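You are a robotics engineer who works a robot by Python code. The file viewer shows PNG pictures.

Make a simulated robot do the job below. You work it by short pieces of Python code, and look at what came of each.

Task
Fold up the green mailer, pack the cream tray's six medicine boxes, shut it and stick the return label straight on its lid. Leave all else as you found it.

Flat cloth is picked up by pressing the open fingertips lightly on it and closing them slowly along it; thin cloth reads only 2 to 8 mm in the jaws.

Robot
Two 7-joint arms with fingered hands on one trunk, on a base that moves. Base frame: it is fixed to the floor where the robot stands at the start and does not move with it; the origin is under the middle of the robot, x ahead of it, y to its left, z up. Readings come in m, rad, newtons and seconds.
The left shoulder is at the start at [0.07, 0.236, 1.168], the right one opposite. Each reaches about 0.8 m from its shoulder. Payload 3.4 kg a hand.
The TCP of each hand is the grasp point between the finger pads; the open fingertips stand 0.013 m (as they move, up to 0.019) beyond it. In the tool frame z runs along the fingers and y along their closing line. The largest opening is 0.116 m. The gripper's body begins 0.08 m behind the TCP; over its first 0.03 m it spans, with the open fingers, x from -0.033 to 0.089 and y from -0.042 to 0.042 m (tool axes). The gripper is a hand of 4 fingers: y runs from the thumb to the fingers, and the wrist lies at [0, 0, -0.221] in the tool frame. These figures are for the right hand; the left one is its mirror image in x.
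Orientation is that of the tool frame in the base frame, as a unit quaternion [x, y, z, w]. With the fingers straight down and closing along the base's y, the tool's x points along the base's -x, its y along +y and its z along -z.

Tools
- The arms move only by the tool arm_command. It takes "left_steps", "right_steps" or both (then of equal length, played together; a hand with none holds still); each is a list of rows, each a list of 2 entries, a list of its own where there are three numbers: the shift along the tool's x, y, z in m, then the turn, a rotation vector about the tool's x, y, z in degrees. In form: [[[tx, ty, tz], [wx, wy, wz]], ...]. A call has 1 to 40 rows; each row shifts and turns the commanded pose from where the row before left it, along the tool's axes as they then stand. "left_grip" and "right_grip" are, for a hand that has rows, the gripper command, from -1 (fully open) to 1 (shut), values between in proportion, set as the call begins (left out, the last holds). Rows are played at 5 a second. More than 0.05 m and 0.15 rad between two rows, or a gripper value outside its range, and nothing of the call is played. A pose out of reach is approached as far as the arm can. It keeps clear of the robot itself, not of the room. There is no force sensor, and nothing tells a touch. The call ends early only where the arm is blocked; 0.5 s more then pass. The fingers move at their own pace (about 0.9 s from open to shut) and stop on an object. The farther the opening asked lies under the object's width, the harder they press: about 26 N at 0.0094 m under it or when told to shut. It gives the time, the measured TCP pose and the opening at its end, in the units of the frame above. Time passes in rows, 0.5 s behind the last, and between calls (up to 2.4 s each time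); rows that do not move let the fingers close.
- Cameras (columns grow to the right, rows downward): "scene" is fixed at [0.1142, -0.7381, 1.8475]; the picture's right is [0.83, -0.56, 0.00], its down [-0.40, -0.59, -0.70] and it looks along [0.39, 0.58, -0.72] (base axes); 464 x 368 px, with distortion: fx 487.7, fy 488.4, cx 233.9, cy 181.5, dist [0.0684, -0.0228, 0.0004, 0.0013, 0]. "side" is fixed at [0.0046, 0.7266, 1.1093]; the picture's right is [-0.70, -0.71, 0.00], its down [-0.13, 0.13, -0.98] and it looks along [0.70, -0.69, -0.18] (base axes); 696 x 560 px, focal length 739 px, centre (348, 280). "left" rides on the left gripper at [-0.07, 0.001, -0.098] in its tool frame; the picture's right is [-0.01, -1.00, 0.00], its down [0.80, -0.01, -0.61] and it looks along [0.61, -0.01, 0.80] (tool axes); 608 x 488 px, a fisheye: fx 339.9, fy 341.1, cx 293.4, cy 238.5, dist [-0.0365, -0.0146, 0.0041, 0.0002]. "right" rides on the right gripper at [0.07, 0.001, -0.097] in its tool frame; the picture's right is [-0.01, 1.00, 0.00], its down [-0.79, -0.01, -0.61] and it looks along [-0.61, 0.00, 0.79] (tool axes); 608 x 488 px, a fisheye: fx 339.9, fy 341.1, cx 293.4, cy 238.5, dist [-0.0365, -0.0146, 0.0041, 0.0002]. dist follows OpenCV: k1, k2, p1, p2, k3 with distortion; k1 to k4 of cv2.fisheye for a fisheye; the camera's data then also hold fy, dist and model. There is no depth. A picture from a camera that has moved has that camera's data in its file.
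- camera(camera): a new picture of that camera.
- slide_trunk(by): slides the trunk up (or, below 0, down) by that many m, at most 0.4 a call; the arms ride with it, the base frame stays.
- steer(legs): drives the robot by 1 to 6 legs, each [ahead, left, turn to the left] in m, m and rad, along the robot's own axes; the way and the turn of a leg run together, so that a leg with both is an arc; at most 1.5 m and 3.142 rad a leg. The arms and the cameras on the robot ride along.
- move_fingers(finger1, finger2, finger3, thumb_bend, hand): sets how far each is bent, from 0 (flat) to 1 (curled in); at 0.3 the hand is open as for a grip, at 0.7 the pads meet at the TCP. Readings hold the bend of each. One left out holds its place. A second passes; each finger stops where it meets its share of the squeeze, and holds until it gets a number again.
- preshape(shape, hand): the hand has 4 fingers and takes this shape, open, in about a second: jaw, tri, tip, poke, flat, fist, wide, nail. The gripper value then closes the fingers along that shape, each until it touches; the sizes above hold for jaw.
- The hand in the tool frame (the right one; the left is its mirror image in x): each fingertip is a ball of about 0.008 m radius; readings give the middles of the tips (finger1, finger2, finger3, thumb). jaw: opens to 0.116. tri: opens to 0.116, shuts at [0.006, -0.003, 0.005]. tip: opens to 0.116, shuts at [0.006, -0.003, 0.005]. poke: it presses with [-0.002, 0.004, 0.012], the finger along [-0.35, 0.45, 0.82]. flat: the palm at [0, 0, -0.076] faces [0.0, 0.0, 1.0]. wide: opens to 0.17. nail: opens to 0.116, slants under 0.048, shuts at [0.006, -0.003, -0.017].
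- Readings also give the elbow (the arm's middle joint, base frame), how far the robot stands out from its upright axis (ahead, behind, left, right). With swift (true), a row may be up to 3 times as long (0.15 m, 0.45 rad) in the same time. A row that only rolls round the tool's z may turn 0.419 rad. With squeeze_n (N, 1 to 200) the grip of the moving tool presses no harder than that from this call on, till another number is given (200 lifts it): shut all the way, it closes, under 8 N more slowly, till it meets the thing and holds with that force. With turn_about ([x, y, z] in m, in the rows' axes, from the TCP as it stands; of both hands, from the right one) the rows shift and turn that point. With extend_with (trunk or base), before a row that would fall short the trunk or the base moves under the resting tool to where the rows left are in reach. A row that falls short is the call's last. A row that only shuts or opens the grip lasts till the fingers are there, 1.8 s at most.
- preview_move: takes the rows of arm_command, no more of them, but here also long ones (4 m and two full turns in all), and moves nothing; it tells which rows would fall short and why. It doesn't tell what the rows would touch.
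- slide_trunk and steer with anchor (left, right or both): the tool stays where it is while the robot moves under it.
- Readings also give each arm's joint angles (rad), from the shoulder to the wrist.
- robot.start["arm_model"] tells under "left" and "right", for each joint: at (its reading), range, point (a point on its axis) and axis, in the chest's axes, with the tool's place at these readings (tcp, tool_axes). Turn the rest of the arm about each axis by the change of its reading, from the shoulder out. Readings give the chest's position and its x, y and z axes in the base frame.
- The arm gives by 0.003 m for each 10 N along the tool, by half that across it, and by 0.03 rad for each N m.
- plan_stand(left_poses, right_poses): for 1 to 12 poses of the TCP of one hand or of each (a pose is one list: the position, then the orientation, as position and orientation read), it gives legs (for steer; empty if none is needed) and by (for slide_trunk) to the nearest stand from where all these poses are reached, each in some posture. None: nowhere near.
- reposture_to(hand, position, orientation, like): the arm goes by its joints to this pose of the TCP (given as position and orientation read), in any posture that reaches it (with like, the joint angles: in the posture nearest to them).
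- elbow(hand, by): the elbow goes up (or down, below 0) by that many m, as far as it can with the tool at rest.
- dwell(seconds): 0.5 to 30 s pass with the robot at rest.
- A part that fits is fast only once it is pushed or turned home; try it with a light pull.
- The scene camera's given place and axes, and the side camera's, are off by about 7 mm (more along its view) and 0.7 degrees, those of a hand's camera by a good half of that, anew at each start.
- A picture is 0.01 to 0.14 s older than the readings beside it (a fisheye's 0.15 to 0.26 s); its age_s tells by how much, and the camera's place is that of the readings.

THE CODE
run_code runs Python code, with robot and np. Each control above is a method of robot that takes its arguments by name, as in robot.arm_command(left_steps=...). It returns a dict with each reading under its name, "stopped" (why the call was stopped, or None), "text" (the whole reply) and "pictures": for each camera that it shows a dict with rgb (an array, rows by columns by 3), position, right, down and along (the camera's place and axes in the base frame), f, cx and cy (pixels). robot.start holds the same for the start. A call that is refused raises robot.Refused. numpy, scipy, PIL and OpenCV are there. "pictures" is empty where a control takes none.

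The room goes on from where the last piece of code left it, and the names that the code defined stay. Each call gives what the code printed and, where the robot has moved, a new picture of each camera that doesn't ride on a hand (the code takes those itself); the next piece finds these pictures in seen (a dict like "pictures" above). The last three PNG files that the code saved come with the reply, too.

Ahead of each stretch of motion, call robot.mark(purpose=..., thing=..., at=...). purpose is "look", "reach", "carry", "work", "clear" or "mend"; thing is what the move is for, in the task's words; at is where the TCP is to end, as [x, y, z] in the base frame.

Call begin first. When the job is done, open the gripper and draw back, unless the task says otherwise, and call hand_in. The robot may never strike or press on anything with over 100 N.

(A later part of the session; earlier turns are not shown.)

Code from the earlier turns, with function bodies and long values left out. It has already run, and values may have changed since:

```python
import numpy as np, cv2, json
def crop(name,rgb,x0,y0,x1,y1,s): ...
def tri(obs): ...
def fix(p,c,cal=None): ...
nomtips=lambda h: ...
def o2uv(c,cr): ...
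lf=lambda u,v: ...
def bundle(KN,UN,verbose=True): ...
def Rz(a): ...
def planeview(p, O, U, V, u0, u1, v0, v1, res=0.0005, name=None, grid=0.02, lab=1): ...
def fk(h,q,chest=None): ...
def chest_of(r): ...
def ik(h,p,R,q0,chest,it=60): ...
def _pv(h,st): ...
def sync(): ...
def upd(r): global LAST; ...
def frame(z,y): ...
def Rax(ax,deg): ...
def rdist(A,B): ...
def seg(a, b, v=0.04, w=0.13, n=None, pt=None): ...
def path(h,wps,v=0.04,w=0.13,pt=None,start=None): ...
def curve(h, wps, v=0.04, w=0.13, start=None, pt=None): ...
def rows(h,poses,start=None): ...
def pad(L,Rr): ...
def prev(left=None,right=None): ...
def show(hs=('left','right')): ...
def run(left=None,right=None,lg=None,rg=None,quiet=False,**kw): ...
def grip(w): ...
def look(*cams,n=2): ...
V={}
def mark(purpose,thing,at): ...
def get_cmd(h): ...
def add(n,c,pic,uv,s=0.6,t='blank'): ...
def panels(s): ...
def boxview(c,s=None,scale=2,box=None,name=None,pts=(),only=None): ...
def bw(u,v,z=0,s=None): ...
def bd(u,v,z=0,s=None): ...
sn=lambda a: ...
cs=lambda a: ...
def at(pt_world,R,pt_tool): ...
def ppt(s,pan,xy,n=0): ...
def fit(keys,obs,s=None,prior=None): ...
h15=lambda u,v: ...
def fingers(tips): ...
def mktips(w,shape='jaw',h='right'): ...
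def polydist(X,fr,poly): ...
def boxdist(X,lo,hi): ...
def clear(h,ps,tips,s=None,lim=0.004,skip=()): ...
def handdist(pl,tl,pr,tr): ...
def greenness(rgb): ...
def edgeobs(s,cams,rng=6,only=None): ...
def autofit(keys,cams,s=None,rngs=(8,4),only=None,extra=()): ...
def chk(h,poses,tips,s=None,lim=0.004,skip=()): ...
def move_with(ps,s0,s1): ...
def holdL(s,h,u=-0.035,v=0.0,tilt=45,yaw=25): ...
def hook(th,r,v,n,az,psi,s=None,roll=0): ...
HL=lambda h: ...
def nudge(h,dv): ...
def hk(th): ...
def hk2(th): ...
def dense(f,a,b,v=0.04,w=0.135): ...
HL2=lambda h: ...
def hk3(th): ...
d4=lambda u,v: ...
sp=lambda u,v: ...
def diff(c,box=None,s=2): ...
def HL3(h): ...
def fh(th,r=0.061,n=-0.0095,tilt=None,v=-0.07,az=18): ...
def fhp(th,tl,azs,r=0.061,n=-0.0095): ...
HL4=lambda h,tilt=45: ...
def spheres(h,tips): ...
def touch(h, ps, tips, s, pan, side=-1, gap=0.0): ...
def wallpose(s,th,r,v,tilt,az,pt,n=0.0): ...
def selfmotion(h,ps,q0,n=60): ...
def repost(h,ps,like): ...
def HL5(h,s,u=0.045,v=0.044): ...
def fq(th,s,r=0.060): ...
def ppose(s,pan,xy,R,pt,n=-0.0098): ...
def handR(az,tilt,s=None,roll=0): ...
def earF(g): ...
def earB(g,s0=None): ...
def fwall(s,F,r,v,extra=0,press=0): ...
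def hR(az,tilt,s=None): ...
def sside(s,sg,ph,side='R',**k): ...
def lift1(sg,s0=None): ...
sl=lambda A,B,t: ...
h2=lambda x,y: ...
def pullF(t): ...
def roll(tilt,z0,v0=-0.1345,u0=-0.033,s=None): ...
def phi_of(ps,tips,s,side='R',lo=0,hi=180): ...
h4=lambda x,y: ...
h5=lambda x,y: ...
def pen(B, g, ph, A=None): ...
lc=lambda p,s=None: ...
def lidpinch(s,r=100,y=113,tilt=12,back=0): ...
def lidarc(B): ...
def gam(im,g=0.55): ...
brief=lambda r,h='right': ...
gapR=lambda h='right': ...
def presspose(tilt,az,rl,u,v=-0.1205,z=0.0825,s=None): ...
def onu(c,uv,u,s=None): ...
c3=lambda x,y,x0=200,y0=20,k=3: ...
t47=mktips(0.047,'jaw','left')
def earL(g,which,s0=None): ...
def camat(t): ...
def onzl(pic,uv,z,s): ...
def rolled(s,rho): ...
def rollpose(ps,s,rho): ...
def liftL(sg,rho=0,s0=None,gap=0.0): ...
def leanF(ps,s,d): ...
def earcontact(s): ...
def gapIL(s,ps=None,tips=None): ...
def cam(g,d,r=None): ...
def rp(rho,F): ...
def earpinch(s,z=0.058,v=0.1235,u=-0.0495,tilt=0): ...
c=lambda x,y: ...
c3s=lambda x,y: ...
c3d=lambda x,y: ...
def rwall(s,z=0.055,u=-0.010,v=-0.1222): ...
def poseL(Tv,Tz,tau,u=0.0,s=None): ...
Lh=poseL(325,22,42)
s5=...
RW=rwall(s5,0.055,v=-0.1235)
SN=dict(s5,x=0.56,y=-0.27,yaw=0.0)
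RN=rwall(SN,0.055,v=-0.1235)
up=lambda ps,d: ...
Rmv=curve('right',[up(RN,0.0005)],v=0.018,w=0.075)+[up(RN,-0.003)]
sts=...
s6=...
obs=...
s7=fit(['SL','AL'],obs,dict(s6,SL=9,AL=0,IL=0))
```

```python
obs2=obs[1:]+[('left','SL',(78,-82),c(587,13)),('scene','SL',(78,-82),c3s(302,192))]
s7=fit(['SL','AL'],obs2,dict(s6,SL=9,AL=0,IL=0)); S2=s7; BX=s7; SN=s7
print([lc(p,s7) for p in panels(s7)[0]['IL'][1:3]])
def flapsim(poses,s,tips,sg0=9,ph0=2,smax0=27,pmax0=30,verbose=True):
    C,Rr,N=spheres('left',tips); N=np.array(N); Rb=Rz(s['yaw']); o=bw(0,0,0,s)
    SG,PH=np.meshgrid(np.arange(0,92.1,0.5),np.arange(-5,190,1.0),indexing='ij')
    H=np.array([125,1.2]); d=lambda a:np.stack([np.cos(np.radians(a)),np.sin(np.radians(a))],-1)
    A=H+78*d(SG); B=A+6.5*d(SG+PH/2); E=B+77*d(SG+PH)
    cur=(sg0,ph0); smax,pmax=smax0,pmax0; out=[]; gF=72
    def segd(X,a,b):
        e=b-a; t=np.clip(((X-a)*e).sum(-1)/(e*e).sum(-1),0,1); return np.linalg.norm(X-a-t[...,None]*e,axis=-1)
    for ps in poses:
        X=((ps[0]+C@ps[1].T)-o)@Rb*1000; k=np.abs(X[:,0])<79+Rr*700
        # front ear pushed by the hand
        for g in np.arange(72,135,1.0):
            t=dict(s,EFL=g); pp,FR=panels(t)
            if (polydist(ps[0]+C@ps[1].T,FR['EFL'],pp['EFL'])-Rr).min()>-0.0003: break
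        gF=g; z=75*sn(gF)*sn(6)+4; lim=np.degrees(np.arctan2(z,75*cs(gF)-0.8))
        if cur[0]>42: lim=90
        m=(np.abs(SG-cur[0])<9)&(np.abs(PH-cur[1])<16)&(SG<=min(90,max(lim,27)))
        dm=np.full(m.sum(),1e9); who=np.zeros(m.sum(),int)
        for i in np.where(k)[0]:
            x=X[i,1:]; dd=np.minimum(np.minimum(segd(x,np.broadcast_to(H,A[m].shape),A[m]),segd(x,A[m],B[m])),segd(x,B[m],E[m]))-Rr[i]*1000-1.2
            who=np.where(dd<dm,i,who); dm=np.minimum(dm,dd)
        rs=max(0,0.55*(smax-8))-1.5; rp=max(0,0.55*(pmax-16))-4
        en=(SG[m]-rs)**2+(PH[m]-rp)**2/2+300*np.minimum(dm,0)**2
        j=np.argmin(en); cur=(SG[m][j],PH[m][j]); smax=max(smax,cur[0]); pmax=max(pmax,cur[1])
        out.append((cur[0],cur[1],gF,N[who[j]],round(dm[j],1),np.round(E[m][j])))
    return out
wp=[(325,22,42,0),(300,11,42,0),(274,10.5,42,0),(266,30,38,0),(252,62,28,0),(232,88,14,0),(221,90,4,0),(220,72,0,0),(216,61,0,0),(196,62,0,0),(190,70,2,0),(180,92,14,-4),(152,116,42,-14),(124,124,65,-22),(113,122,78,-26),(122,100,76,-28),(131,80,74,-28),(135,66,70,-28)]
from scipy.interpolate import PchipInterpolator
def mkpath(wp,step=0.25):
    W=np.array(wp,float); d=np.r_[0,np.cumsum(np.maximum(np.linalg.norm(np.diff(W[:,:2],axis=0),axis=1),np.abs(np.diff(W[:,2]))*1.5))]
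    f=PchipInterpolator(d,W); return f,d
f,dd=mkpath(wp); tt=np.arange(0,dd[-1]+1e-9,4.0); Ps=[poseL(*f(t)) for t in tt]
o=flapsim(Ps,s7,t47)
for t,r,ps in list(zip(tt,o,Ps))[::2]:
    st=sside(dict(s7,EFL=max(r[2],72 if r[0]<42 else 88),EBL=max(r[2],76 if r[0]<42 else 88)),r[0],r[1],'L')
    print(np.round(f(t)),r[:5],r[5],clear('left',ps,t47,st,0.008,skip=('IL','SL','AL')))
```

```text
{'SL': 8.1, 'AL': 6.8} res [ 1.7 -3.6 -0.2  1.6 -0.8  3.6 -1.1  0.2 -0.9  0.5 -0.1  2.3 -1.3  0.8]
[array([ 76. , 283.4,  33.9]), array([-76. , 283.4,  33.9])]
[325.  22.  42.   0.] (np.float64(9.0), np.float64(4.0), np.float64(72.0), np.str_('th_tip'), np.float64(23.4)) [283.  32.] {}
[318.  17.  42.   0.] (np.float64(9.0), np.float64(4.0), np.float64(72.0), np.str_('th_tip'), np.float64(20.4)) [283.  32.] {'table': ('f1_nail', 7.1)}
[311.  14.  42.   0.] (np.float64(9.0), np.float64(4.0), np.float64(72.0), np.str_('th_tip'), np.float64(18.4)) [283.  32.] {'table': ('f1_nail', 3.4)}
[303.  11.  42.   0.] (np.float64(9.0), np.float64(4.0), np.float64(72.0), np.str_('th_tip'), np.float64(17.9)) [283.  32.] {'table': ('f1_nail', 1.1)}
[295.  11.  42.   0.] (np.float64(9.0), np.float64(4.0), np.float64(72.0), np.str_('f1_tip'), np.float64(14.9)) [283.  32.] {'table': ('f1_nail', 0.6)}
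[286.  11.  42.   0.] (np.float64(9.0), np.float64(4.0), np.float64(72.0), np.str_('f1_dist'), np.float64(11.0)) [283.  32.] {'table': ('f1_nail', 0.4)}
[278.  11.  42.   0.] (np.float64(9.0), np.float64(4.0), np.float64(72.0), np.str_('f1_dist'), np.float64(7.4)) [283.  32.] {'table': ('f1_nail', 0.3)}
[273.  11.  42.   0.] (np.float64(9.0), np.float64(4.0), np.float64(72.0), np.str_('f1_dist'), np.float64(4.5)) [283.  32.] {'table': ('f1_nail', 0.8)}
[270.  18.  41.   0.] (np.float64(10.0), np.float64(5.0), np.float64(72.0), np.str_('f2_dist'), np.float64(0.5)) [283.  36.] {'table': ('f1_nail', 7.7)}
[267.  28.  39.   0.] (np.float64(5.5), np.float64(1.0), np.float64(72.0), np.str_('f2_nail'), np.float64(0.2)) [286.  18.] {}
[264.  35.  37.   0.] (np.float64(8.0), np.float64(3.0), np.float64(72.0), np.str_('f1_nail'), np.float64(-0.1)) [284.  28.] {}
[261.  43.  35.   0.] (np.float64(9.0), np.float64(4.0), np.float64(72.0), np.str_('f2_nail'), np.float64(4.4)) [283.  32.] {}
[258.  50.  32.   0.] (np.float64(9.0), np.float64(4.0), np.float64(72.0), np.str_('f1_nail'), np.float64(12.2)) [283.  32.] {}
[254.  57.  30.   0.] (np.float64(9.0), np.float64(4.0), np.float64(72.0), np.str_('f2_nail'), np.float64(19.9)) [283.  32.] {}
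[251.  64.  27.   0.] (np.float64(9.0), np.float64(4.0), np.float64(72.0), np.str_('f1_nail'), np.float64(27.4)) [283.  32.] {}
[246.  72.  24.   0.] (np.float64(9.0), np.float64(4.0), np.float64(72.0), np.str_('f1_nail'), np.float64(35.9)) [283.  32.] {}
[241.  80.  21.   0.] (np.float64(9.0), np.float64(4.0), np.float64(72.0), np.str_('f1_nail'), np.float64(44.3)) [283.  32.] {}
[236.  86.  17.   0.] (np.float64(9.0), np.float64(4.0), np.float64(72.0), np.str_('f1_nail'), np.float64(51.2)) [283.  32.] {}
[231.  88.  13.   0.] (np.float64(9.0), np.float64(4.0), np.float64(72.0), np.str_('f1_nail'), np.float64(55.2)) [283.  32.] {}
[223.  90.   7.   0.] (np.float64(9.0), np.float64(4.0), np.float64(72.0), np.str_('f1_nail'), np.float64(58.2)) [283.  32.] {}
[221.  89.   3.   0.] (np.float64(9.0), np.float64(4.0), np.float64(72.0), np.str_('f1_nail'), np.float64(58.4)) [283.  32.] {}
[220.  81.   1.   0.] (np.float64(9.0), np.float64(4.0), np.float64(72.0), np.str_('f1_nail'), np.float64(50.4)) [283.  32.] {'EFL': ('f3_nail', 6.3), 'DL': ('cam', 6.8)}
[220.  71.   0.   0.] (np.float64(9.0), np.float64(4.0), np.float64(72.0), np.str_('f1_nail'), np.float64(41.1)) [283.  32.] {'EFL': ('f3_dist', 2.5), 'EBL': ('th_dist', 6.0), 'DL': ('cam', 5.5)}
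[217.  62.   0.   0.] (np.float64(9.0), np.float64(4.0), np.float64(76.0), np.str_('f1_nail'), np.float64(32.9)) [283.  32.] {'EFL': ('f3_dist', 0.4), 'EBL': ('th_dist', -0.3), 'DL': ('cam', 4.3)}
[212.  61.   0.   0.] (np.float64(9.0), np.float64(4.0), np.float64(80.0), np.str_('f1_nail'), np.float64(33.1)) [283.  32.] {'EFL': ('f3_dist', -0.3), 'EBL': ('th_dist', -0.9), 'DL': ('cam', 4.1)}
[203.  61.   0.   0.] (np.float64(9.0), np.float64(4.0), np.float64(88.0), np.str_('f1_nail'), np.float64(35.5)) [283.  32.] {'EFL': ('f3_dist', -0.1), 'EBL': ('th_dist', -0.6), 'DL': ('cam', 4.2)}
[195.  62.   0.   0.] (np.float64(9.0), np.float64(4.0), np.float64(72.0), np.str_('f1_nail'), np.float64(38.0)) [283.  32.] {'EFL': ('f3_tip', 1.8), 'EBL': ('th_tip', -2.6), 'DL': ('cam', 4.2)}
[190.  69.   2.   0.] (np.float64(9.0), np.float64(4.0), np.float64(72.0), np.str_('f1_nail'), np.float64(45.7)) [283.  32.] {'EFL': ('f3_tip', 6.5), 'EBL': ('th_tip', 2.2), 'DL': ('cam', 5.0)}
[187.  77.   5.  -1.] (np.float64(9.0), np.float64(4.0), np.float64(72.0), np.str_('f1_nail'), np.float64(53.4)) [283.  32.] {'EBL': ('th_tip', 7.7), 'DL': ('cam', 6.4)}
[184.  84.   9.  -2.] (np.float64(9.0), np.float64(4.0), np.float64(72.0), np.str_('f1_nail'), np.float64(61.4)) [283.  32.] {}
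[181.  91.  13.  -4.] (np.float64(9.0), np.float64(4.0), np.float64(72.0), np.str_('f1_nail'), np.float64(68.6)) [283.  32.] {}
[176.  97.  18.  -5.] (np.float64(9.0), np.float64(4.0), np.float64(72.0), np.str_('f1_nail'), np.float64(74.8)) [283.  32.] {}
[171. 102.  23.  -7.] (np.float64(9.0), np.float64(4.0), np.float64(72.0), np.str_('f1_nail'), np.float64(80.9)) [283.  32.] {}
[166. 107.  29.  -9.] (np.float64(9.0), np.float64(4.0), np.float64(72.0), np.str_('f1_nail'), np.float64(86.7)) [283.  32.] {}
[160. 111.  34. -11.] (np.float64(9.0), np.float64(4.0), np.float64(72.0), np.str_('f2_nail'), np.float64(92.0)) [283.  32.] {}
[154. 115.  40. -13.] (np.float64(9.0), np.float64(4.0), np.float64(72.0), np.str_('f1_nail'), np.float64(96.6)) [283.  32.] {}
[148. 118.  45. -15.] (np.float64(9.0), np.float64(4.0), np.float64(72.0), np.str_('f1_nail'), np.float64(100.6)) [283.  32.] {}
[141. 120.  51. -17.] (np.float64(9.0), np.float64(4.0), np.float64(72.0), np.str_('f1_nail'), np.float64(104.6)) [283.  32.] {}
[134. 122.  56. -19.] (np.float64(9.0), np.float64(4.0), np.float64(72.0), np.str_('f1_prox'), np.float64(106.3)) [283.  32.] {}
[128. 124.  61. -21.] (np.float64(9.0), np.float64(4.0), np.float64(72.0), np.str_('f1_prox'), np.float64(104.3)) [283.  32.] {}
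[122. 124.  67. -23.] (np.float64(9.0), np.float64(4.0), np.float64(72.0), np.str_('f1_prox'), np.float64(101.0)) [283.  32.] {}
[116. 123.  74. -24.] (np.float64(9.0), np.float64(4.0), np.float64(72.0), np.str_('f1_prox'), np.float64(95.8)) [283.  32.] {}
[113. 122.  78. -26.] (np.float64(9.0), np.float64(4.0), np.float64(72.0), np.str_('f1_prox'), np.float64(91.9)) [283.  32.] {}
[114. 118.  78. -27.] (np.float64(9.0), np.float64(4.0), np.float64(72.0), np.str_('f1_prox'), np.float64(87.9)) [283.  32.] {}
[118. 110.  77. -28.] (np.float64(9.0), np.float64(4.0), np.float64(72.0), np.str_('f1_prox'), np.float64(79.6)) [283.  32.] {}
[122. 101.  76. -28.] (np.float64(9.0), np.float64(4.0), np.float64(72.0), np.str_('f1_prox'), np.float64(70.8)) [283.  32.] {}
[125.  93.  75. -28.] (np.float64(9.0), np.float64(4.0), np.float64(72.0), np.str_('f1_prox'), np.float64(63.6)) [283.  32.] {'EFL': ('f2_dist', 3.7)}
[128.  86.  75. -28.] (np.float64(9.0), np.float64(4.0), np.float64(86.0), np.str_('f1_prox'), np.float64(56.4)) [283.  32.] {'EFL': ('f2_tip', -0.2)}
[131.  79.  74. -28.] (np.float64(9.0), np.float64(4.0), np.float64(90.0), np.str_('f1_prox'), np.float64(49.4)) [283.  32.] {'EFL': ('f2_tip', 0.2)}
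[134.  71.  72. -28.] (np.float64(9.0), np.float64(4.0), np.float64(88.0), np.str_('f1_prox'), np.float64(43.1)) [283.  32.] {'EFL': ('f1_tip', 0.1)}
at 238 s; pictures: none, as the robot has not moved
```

```python
def flapsim(poses,s,tips,sg0=9,ph0=2,smax0=27,pmax0=30,g0=72):
    C,Rr,N=spheres('left',tips); N=np.array(N); Rb=Rz(s['yaw']); o=bw(0,0,0,s)
    SG,PH=np.meshgrid(np.arange(0,92.1,0.5),np.arange(-5,190,0.5),indexing='ij')
    H=np.array([125,1.2]); d=lambda a:np.stack([np.cos(np.radians(a)),np.sin(np.radians(a))],-1)
    A=H+78*d(SG); B=A+6.5*d(SG+PH/2); E=B+77*d(SG+PH)
    cur=(sg0,ph0); smax,pmax=smax0,pmax0; out=[]; gF=g0
    def segd(X,a,b):
        e=b-a; t=np.clip(((X-a)*e).sum(-1)/(e*e).sum(-1),0,1); return np.linalg.norm(X-a-t[...,None]*e,axis=-1)
    ears=[(g,)+tuple(x['EFL'] for x in panels(dict(s,EFL=g))) for g in np.arange(72,110,1.0)]
    for ps in poses:
        XW=ps[0]+C@ps[1].T; X=(XW-o)@Rb*1000; k=np.abs(X[:,0])<79+Rr*700
        if cur[0]<42:
            g=72
            for g_,pp,fr in ears:
                if (polydist(XW,fr,pp)-Rr).min()<-0.0003: g=g_+1
                elif g_>=gF-2: break
            gF=g; z=75*sn(gF)*sn(6)+4; lim=np.degrees(np.arctan2(z,75*cs(gF)-0.8))
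        else: lim=90
        m=(np.abs(SG-cur[0])<2.1)&(np.abs(PH-cur[1])<4.1)&(SG<=min(90,max(lim,27,cur[0])))
        dm=np.full(m.sum(),1e9); who=np.zeros(m.sum(),int)
        for i in np.where(k)[0]:
            x=X[i,1:]; dd=np.minimum(np.minimum(segd(x,np.broadcast_to(H,A[m].shape),A[m]),segd(x,A[m],B[m])),segd(x,B[m],E[m]))-Rr[i]*1000-1.2
            who=np.where(dd<dm,i,who); dm=np.minimum(dm,dd)
        rs=max(0,0.55*(smax-8))-1.5; rp=max(0,0.55*(pmax-16))-4
        en=(SG[m]-rs)**2+(PH[m]-rp)**2/2+300*np.minimum(dm,0)**2
        j=np.argmin(en); cur=(float(SG[m][j]),float(PH[m][j])); smax=max(smax,cur[0]); pmax=max(pmax,cur[1])
        inn=np.array([n[:2] in('th','f3') for n in N]); di=min(min(segd(X[i,1:],B[m][j],E[m][j])-Rr[i]*1000-1.2 for i in np.where(inn)[0]),99)
        out.append((cur[0],cur[1],float(gF),str(N[who[j]]),round(float(dm[j]),1),round(float(di)),np.round(E[m][j])))
    return out
def showsim(wp,every=10,**k):
    f,dd=mkpath(wp); tt=np.arange(0,dd[-1]+1e-9,1.0); Ps=[poseL(*f(t)) for t in tt]
    o=flapsim(Ps,s7,t47,**k)
    for t,r,ps in list(zip(tt,o,Ps))[::every]+[(tt[-1],o[-1],Ps[-1])]:
        st=sside(dict(s7,EFL=max(r[2],72 if r[0]<42 else 90),EBL=max(r[2],76 if r[0]<42 else 90)),r[0],r[1],'L')
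        print(np.round(f(t)),r[:6],r[6],clear('left',ps,t47,st,0.007,skip=('IL','SL','AL')))
wp=[(325,22,42,0),(298,13,42,0),(272,13,42,0),(262,30,38,0),(248,58,28,-1),(232,82,14,-2),(225,84,4,-2),(223,72,0,-2),(219,61,0,-2),(201,61,0,-2),(193,68,2,-2),(181,92,14,-5),(152,116,42,-14),(124,124,65,-22),(113,122,78,-26),(122,100,76,-28),(131,80,74,-28),(135,66,70,-28)]
showsim(wp)
```

```text
[325.  22.  42.   0.] (9.0, 3.5, 72.0, 'th_tip', 24.1, 24) [284.  31.] {}
[316.  17.  42.   0.] (9.0, 3.5, 72.0, 'th_tip', 21.6, 22) [284.  31.] {}
[306.  14.  42.   0.] (9.0, 3.5, 72.0, 'f1_tip', 19.2, 20) [284.  31.] {'table': ('f1_nail', 3.8)}
[296.  13.  42.   0.] (9.0, 3.5, 72.0, 'f1_tip', 13.2, 21) [284.  31.] {'table': ('f1_nail', 2.8)}
[286.  13.  42.   0.] (9.0, 3.5, 72.0, 'f1_dist', 8.0, 24) [284.  31.] {'table': ('f1_nail', 2.8)}
[275.  13.  42.   0.] (9.0, 3.5, 72.0, 'f1_dist', 3.5, 26) [284.  31.] {'table': ('f1_nail', 2.8)}
[269.  15.  42.   0.] (9.5, 4.0, 72.0, 'f1_dist', 0.2, 28) [283.  33.] {'table': ('f1_nail', 5.0)}
[264.  26.  39.   0.] (12.5, 7.0, 72.0, 'f2_mid', 0.4, 31) [280.  46.] {}
[259.  35.  36.  -0.] (15.0, 10.5, 72.0, 'f1_mid', 0.1, 34) [276.  57.] {}
[255.  44.  34.  -0.] (18.0, 13.0, 72.0, 'f2_mid', 0.5, 36) [271.  68.] {}
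[251.  53.  30.  -1.] (20.5, 16.0, 72.0, 'f2_mid', 0.1, 38) [266.  77.] {}
[246.  62.  26.  -1.] (23.5, 18.5, 72.0, 'f2_mid', -0.0, 40) [259.  87.] {}
[240.  72.  22.  -2.] (27.0, 21.5, 72.0, 'f2_tip', -0.1, 41) [251.  98.] {}
[234.  80.  16.  -2.] (27.0, 31.5, 72.0, 'f1_tip', 0.1, 42) [240. 107.] {}
[229.  83.  10.  -2.] (27.0, 37.5, 72.0, 'f2_tip', -0.2, 43) [232. 111.] {}
[225.  84.   4.  -2.] (27.0, 42.0, 72.0, 'f1_tip', -0.2, 42) [226. 113.] {}
[223.  74.   0.  -2.] (27.0, 40.5, 72.0, 'f2_mid', 0.1, 39) [228. 113.] {'EFL': ('f3_dist', 6.8)}
[220.  62.   0.  -2.] (25.5, 47.5, 73.0, 'f1_prox', 0.0, 38) [222. 113.] {'EFL': ('f3_dist', 0.2), 'EBL': ('th_dist', 2.5), 'DL': ('cam', 6.7)}
[213.  61.   0.  -2.] (25.5, 55.0, 79.0, 'f1_prox', -0.0, 43) [212. 116.] {'EFL': ('f3_dist', -0.3), 'EBL': ('th_dist', -1.0), 'DL': ('cam', 6.1)}
[202.  61.   0.  -2.] (35.5, 52.0, 90.0, 'f1_prox', 0.0, 43) [195. 129.] {'EFL': ('f3_dist', 0.4), 'EBL': ('th_dist', 0.7), 'DL': ('cam', 6.1)}
[194.  67.   2.  -2.] (43.0, 45.5, 93.0, 'f2_tip', 0.1, 40) [187. 137.] {'EFL': ('f3_dist', 0.3), 'EBL': ('th_dist', 0.9), 'DL': ('cam', 6.7)}
[189.  75.   5.  -2.] (49.0, 34.5, 93.0, 'f2_tip', -0.1, 43) [188. 143.] {'EFL': ('f3_nail', -0.2), 'EBL': ('th_nail', 0.2)}
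[185.  85.   9.  -4.] (53.0, 31.5, 93.0, 'f1_tip', -0.0, 41) [182. 146.] {}
[180.  93.  15.  -5.] (55.5, 34.5, 93.0, 'f2_tip', -0.0, 36) [171. 149.] {}
[174. 100.  21.  -7.] (58.0, 38.0, 93.0, 'f1_tip', -0.0, 33) [160. 150.] {}
[167. 106.  28.  -9.] (60.0, 42.5, 93.0, 'f2_tip', -0.1, 26) [148. 150.] {}
[160. 112.  35. -12.] (63.0, 44.0, 93.0, 'f2_tip', -0.0, 20) [138. 151.] {}
[152. 116.  42. -14.] (65.0, 47.5, 93.0, 'f2_tip', -0.1, 15) [129. 150.] {}
[144. 119.  48. -16.] (67.5, 50.0, 93.0, 'f2_tip', -0.0, 15) [119. 148.] {}
[136. 122.  55. -19.] (71.5, 50.5, 93.0, 'f1_nail', -0.1, 19) [108. 147.] {}
[128. 124.  62. -21.] (73.5, 54.5, 93.0, 'f1_nail', -0.1, 27) [ 99. 143.] {}
[121. 124.  69. -23.] (72.0, 64.0, 93.0, 'f2_nail', -0.1, 39) [ 92. 135.] {}
[114. 123.  77. -25.] (68.5, 74.5, 93.0, 'f1_nail', -0.1, 49) [ 90. 126.] {}
[114. 119.  78. -27.] (66.0, 80.5, 93.0, 'f1_nail', -0.1, 51) [ 91. 121.] {}
[118. 109.  77. -28.] (63.5, 90.0, 93.0, 'f1_nail', -0.1, 52) [ 89. 112.] {}
[123.  99.  76. -28.] (55.5, 105.0, 93.0, 'f1_nail', -0.1, 54) [95. 97.] {}
[127.  90.  75. -28.] (49.0, 116.0, 93.0, 'f1_nail', -0.2, 56) [100.  86.] {'EFL': ('f2_nail', 2.6)}
[131.  80.  74. -28.] (41.5, 126.5, 93.0, 'f2_nail', -0.0, 57) [106.  75.] {'EFL': ('f2_nail', 1.8)}
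[134.  71.  72. -28.] (35.0, 136.0, 88.0, 'f1_nail', -0.2, 57) [111.  64.] {'EFL': ('f1_tip', 0.1)}
[135.  67.  70. -28.] (32.5, 140.0, 88.0, 'f1_nail', 0.1, 58) [113.  60.] {'EFL': ('f1_tip', 0.8)}
at 238 s; pictures: none, as the robot has not moved
```

```python
def rowsL(wp,v=0.016,w=0.11):
    f,dd=mkpath(wp); return dense(lambda t:poseL(*f(t)),0,dd[-1],v=v,w=w)[0]
wpA=[(325,22,42,0),(298,13,42,0),(272,13,42,0),(262,30,38,0),(248,58,28,-1),(232,82,14,-2),(226,84,4,-2),(224,72,0,-2),(221,63,0,-2)]
LA=rowsL(wpA); print(len(LA))
RP=up(RN,-0.005)
if prev(LA,[RP]):
    mark('work','green mailer left side wall',LA[-1][0])
    run(LA,[RP])
    look()
    s=sside(s7,24,50,'L')
    s8=autofit(['x','y','z','yaw','roll','pitch','B'],['scene','side','right'],s,(6,3),only=['L','T','DL','DR','B','SR','F'])
    boxview('left',s8,1.5,name='c.png')
    boxview('scene',s8,4,(160,160,370,330),name='a.png')
    boxview('side',s8,4,(400,200,660,420),name='b.png')
```

```text
12
every row is in reach
t 241.2
left p [ 0.5602 -0.0808  0.8683] err mm [0.2 1.3 2.3] deg [ 0.1 -0.1  0.2] w 0.0479 q [ 1.16  0.71 -1.3   1.95 -1.86  1.68 -0.39] elb [0.42 0.19 1.07]
right p [ 0.5482 -0.3932  0.856 ] err mm [-1.8  0.3  3. ] deg [ 0.2 -0.1  0.1] w 0.008 q [ 1.18  0.95 -1.36  2.05  1.31 -1.57 -0.5 ] elb [ 0.38 -0.65  1.08]
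['scene', 'side', 'right'] 144 {'x': 0.5601, 'y': -0.2727, 'z': 0.799, 'yaw': -0.3, 'roll': -0.1, 'pitch': 0.4, 'B': 84.1}
at 241 s; pictures: scene, side, c.png, a.png, b.png
```

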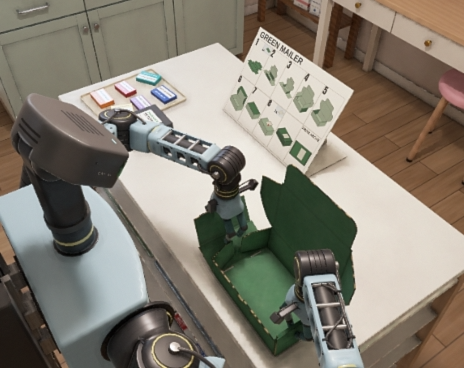

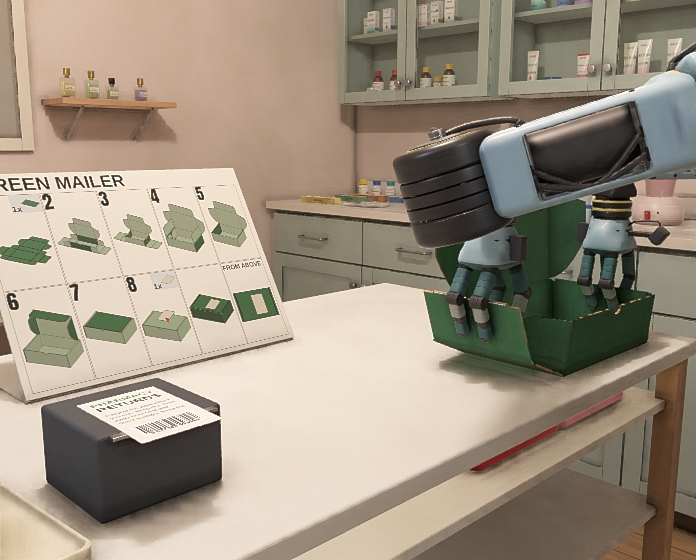

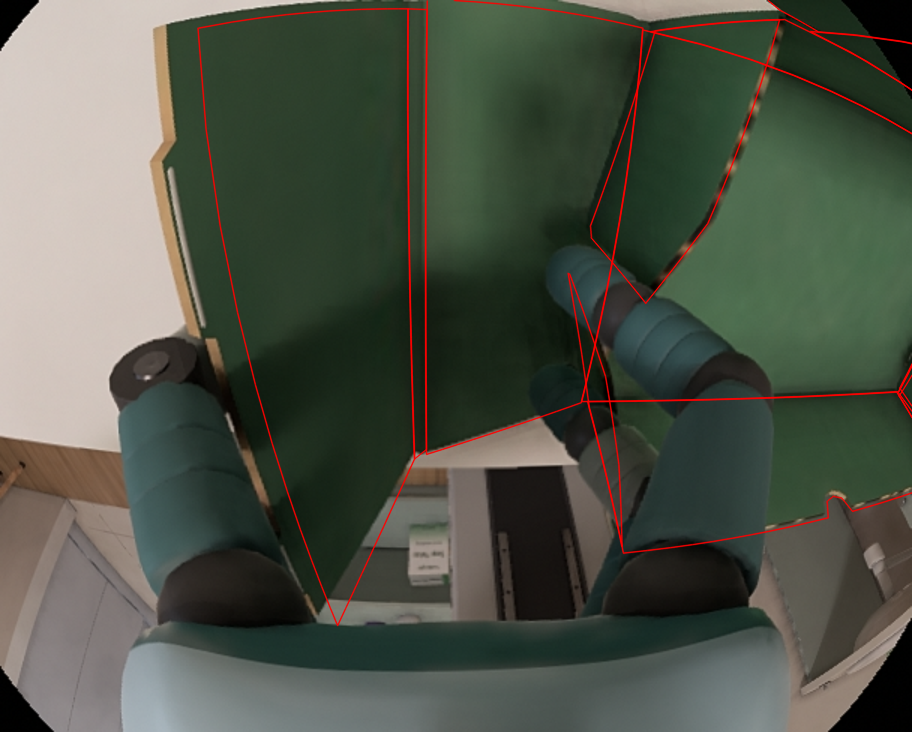

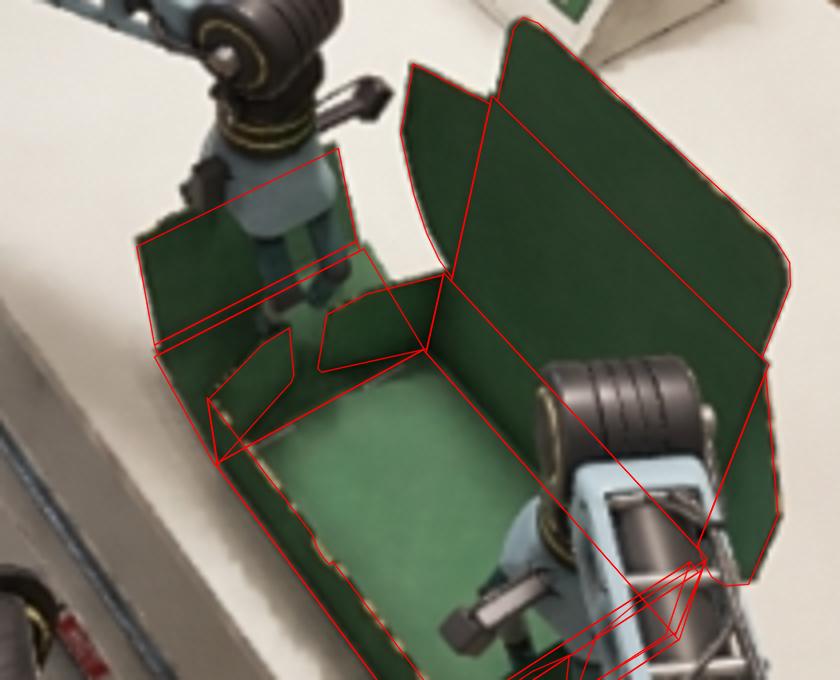

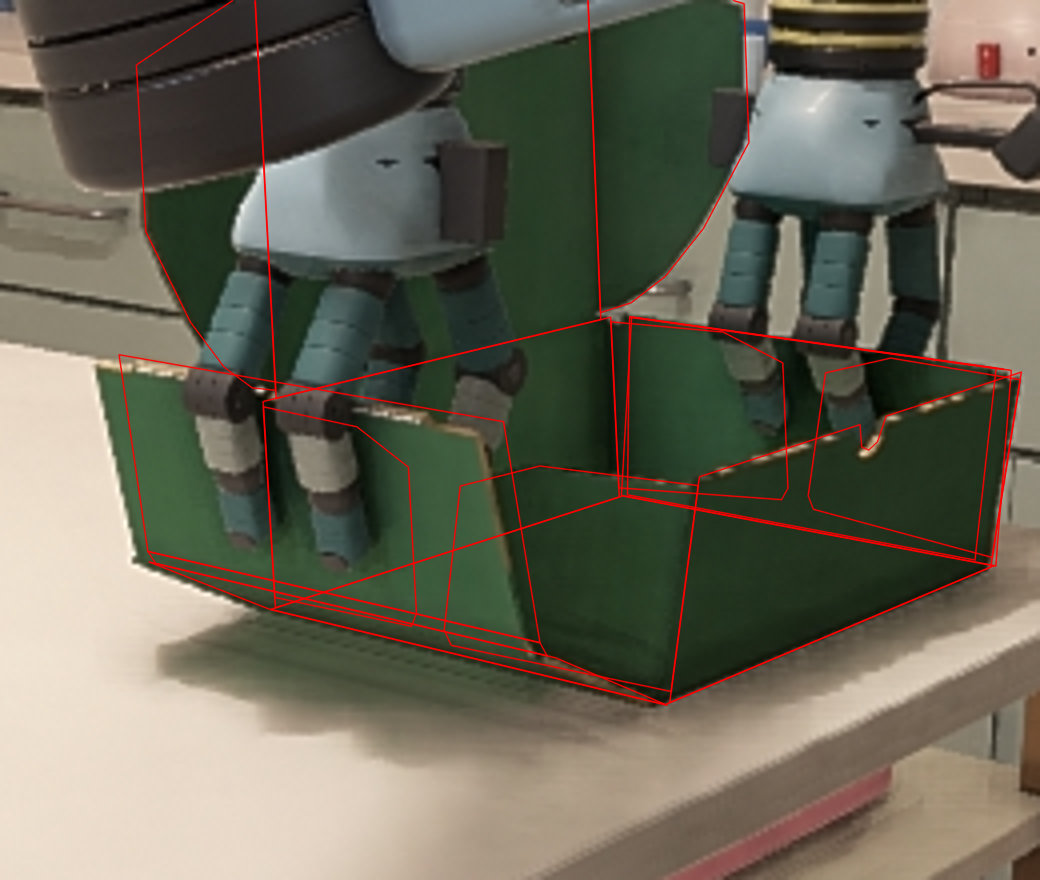

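```python
wpB=[(221,63,0,-2),(213,59,0,-1),(201,59,0,-1),(192,67,2,-1),(184,80,7,-2),(178,93,15,-5)]
LB=rowsL(wpB,v=0.009); print(len(LB))
if prev(LB):
    run(LB)
    look()
    s=sside(dict(s8,EFL=86,EBL=86),56,32,'L')
    s9=autofit(['SL','AL'],['scene','side','left'],s,(8,5,3),only=['SL','IL'])
    boxview('left',s9,1.5,name='c.png')
    boxview('scene',s9,4,(160,160,370,330),name='a.png')
    boxview('side',s9,4,(400,200,660,420),name='b.png')
```

```text
8
every row is in reach
t 243.4
left p [ 0.5572 -0.1235  0.9044] err mm [ 0.5 -0.8  0.4] deg [ 0.1 -0.   0.1] w 0.0465 q [ 1.12  0.74 -1.17  2.   -1.74  1.54 -0.4 ] elb [0.41 0.2  1.06]
['scene', 'side', 'left'] 58 {'SL': 53.0, 'AL': 31.2}
at 244 s; pictures: scene, side, c.png, a.png, b.png
```

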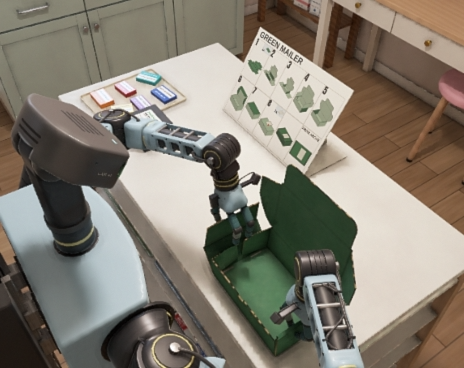

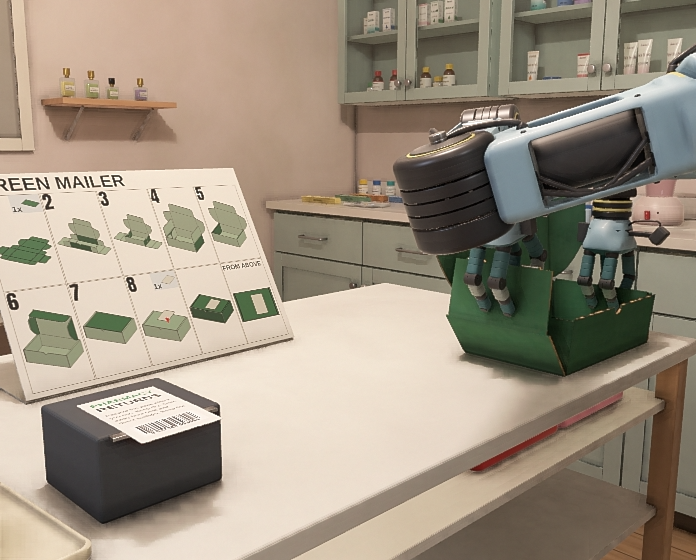

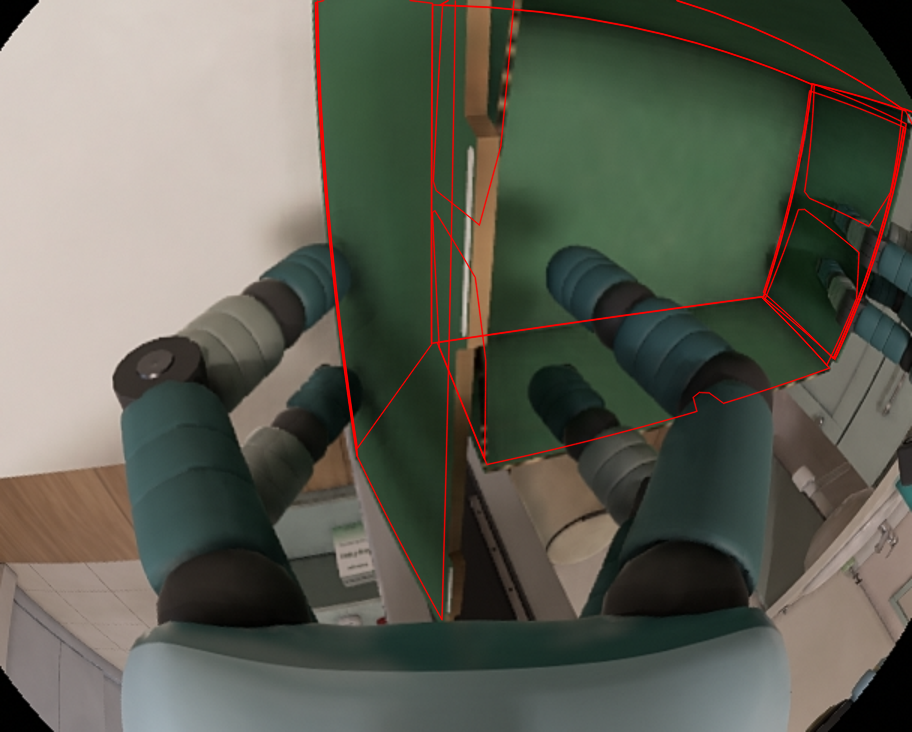

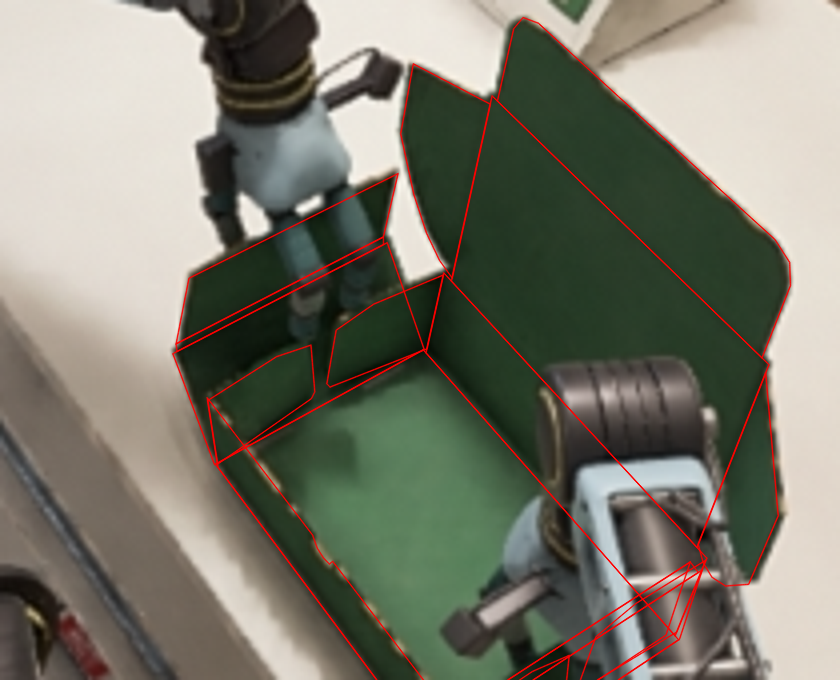

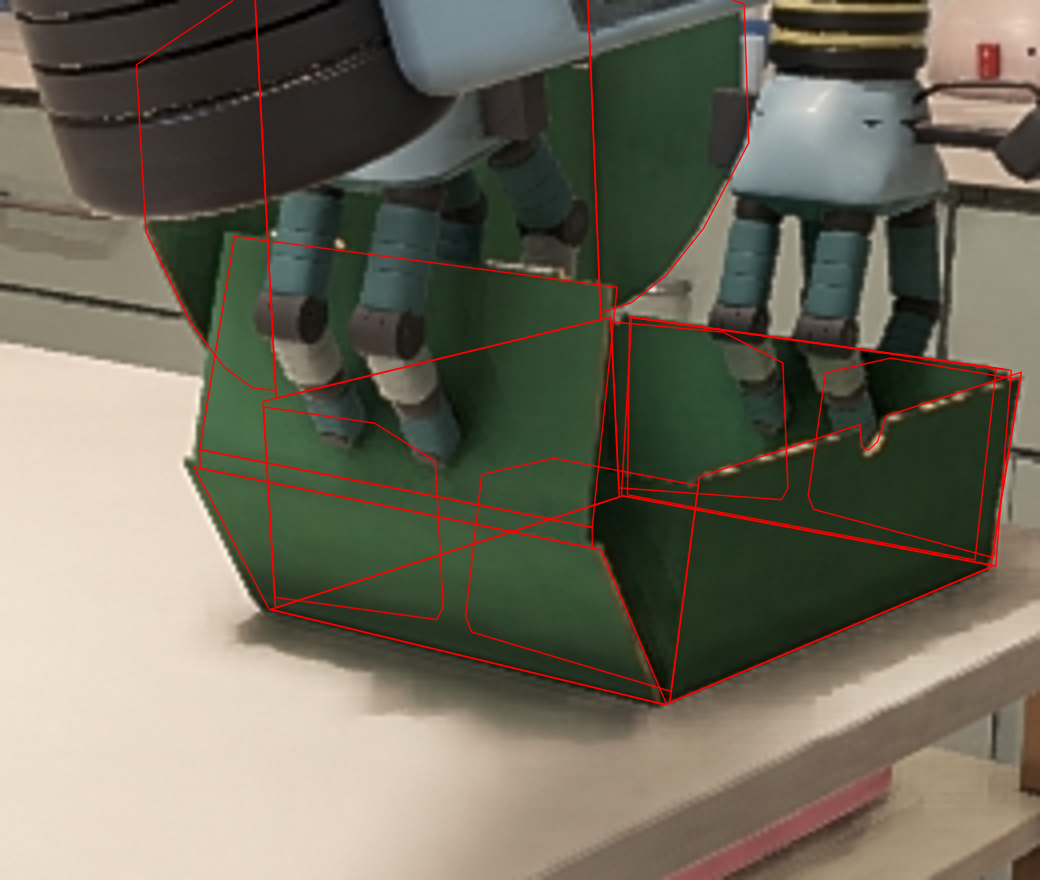

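```python
wpC=[(178,93,15,-5),(169,107,25,-9),(153,118,41,-15),(137,123,56,-21),(124,123,68,-26),(119,122,72,-28)]
LC=rowsL(wpC,v=0.02,w=0.12); print(len(LC))
if prev(LC):
    mark('work','green mailer left side wall',LC[-1][0])
    run(LC)
    look()
    s=sside(dict(s8,EFL=89,EBL=89),82,36,'L')
    s9=autofit(['SL','AL'],['scene','side','left'],s,(10,6,3),only=['SL','IL'])
    boxview('left',s9,1.5,name='c.png')
    boxview('scene',s9,4,(160,160,370,330),name='a.png')
    boxview('side',s9,4,(400,200,660,420),name='b.png')
```

```text
9
every row is in reach
t 246.8
left p [ 0.5321 -0.1579  0.9531] err mm [-1.4 -0.5  1.6] deg [-0.   0.1 -0.1] w 0.0471 q [ 0.48  1.01 -0.75  2.05 -1.    0.86 -1.2 ] elb [0.3  0.25 1.02]
['scene', 'side', 'left'] 42 {'SL': 80.8, 'AL': 27.5}
at 247 s; pictures: scene, side, c.png, a.png, b.png
```

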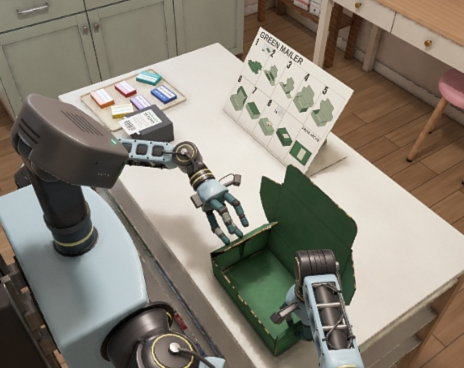

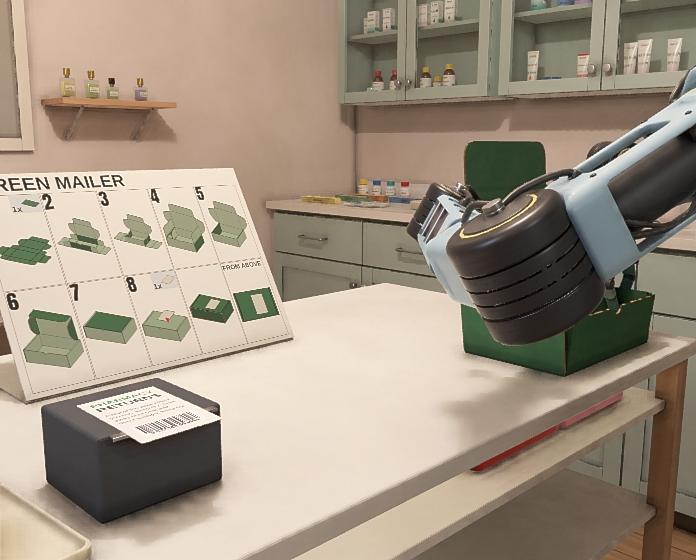

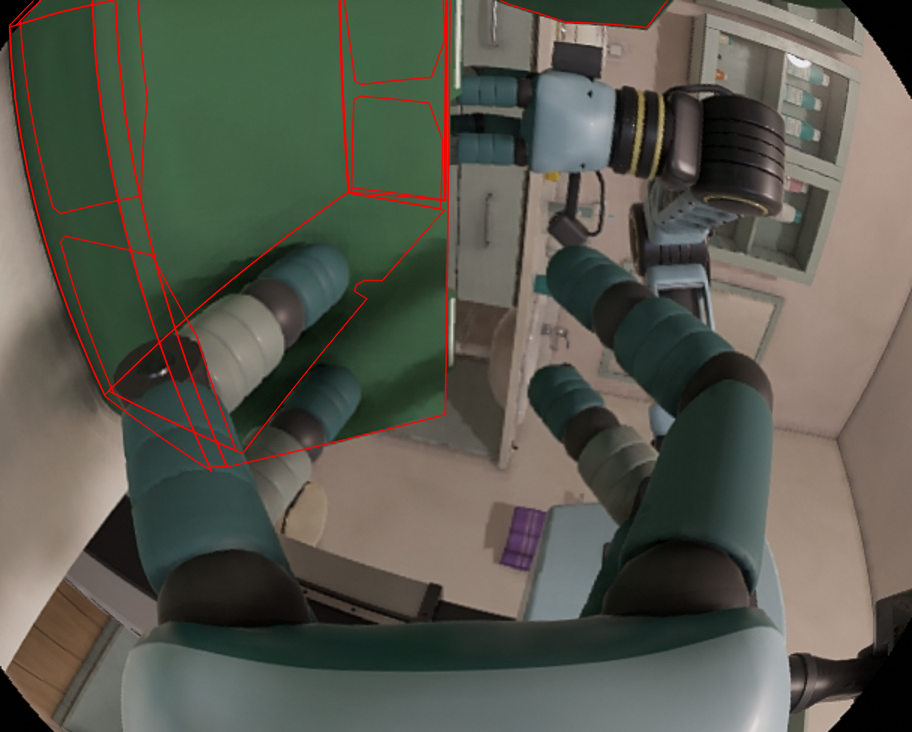

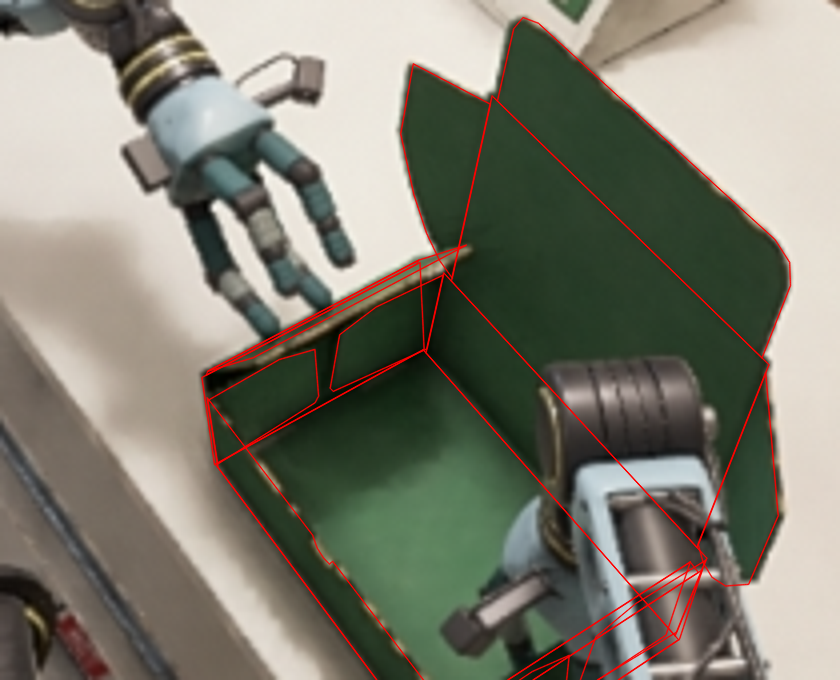

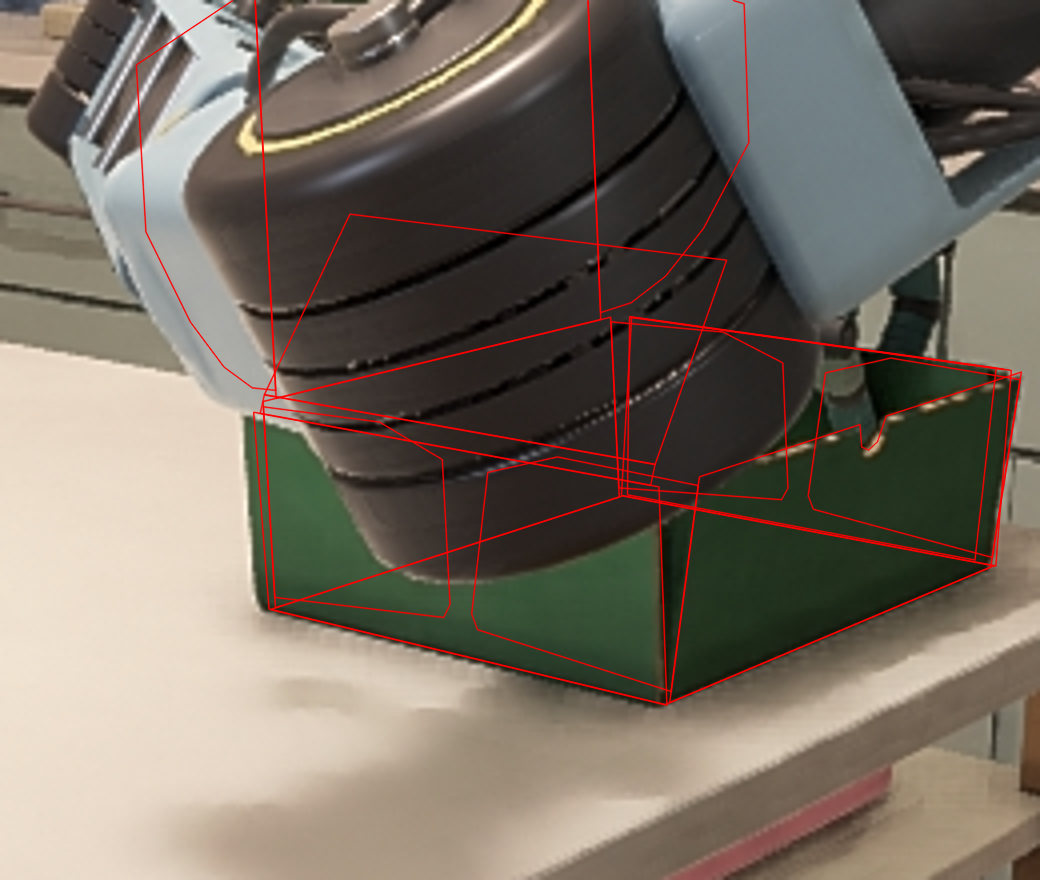

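```python
wpD=[(119,122,72,-28),(160,118,72,-28),(200,104,72,-28),(250,88,72,-28)]
LD=rowsL(wpD,v=0.03); print(len(LD))
if prev(LD):
    mark('work','green mailer left inner wall',LD[-1][0])
    run(LD)
    look()
    s=sside(dict(s8,EFL=80,EBL=80),39,22,'L')
    s9=autofit(['SL','AL'],['scene','side','left'],s,(14,8,3),only=['SL','IL'])
    boxview('left',s9,1.5,name='c.png')
    boxview('scene',s9,4,(160,160,370,330),name='a.png')
    boxview('side',s9,4,(400,200,660,420),name='b.png')
    print([lc(p,s7) for p in panels(s9)[0]['IL'][1:3]])
```

```text
5
every row is in reach
t 248.4
left p [ 0.5355 -0.0273  0.9182] err mm [ 1.2 -0.9  0.7] deg [-0.2  0.1 -0.1] w 0.0476 q [ 0.22  1.24 -0.54  1.84 -0.66  1.11 -1.63] elb [0.26 0.28 1.05]
['scene', 'side', 'left'] 45 {'SL': 38.9, 'AL': 15.5}
[array([ 75.9, 221.1, 124.5]), array([-76.1, 220.9, 125.7])]
at 248 s; pictures: scene, side, c.png, a.png, b.png
```

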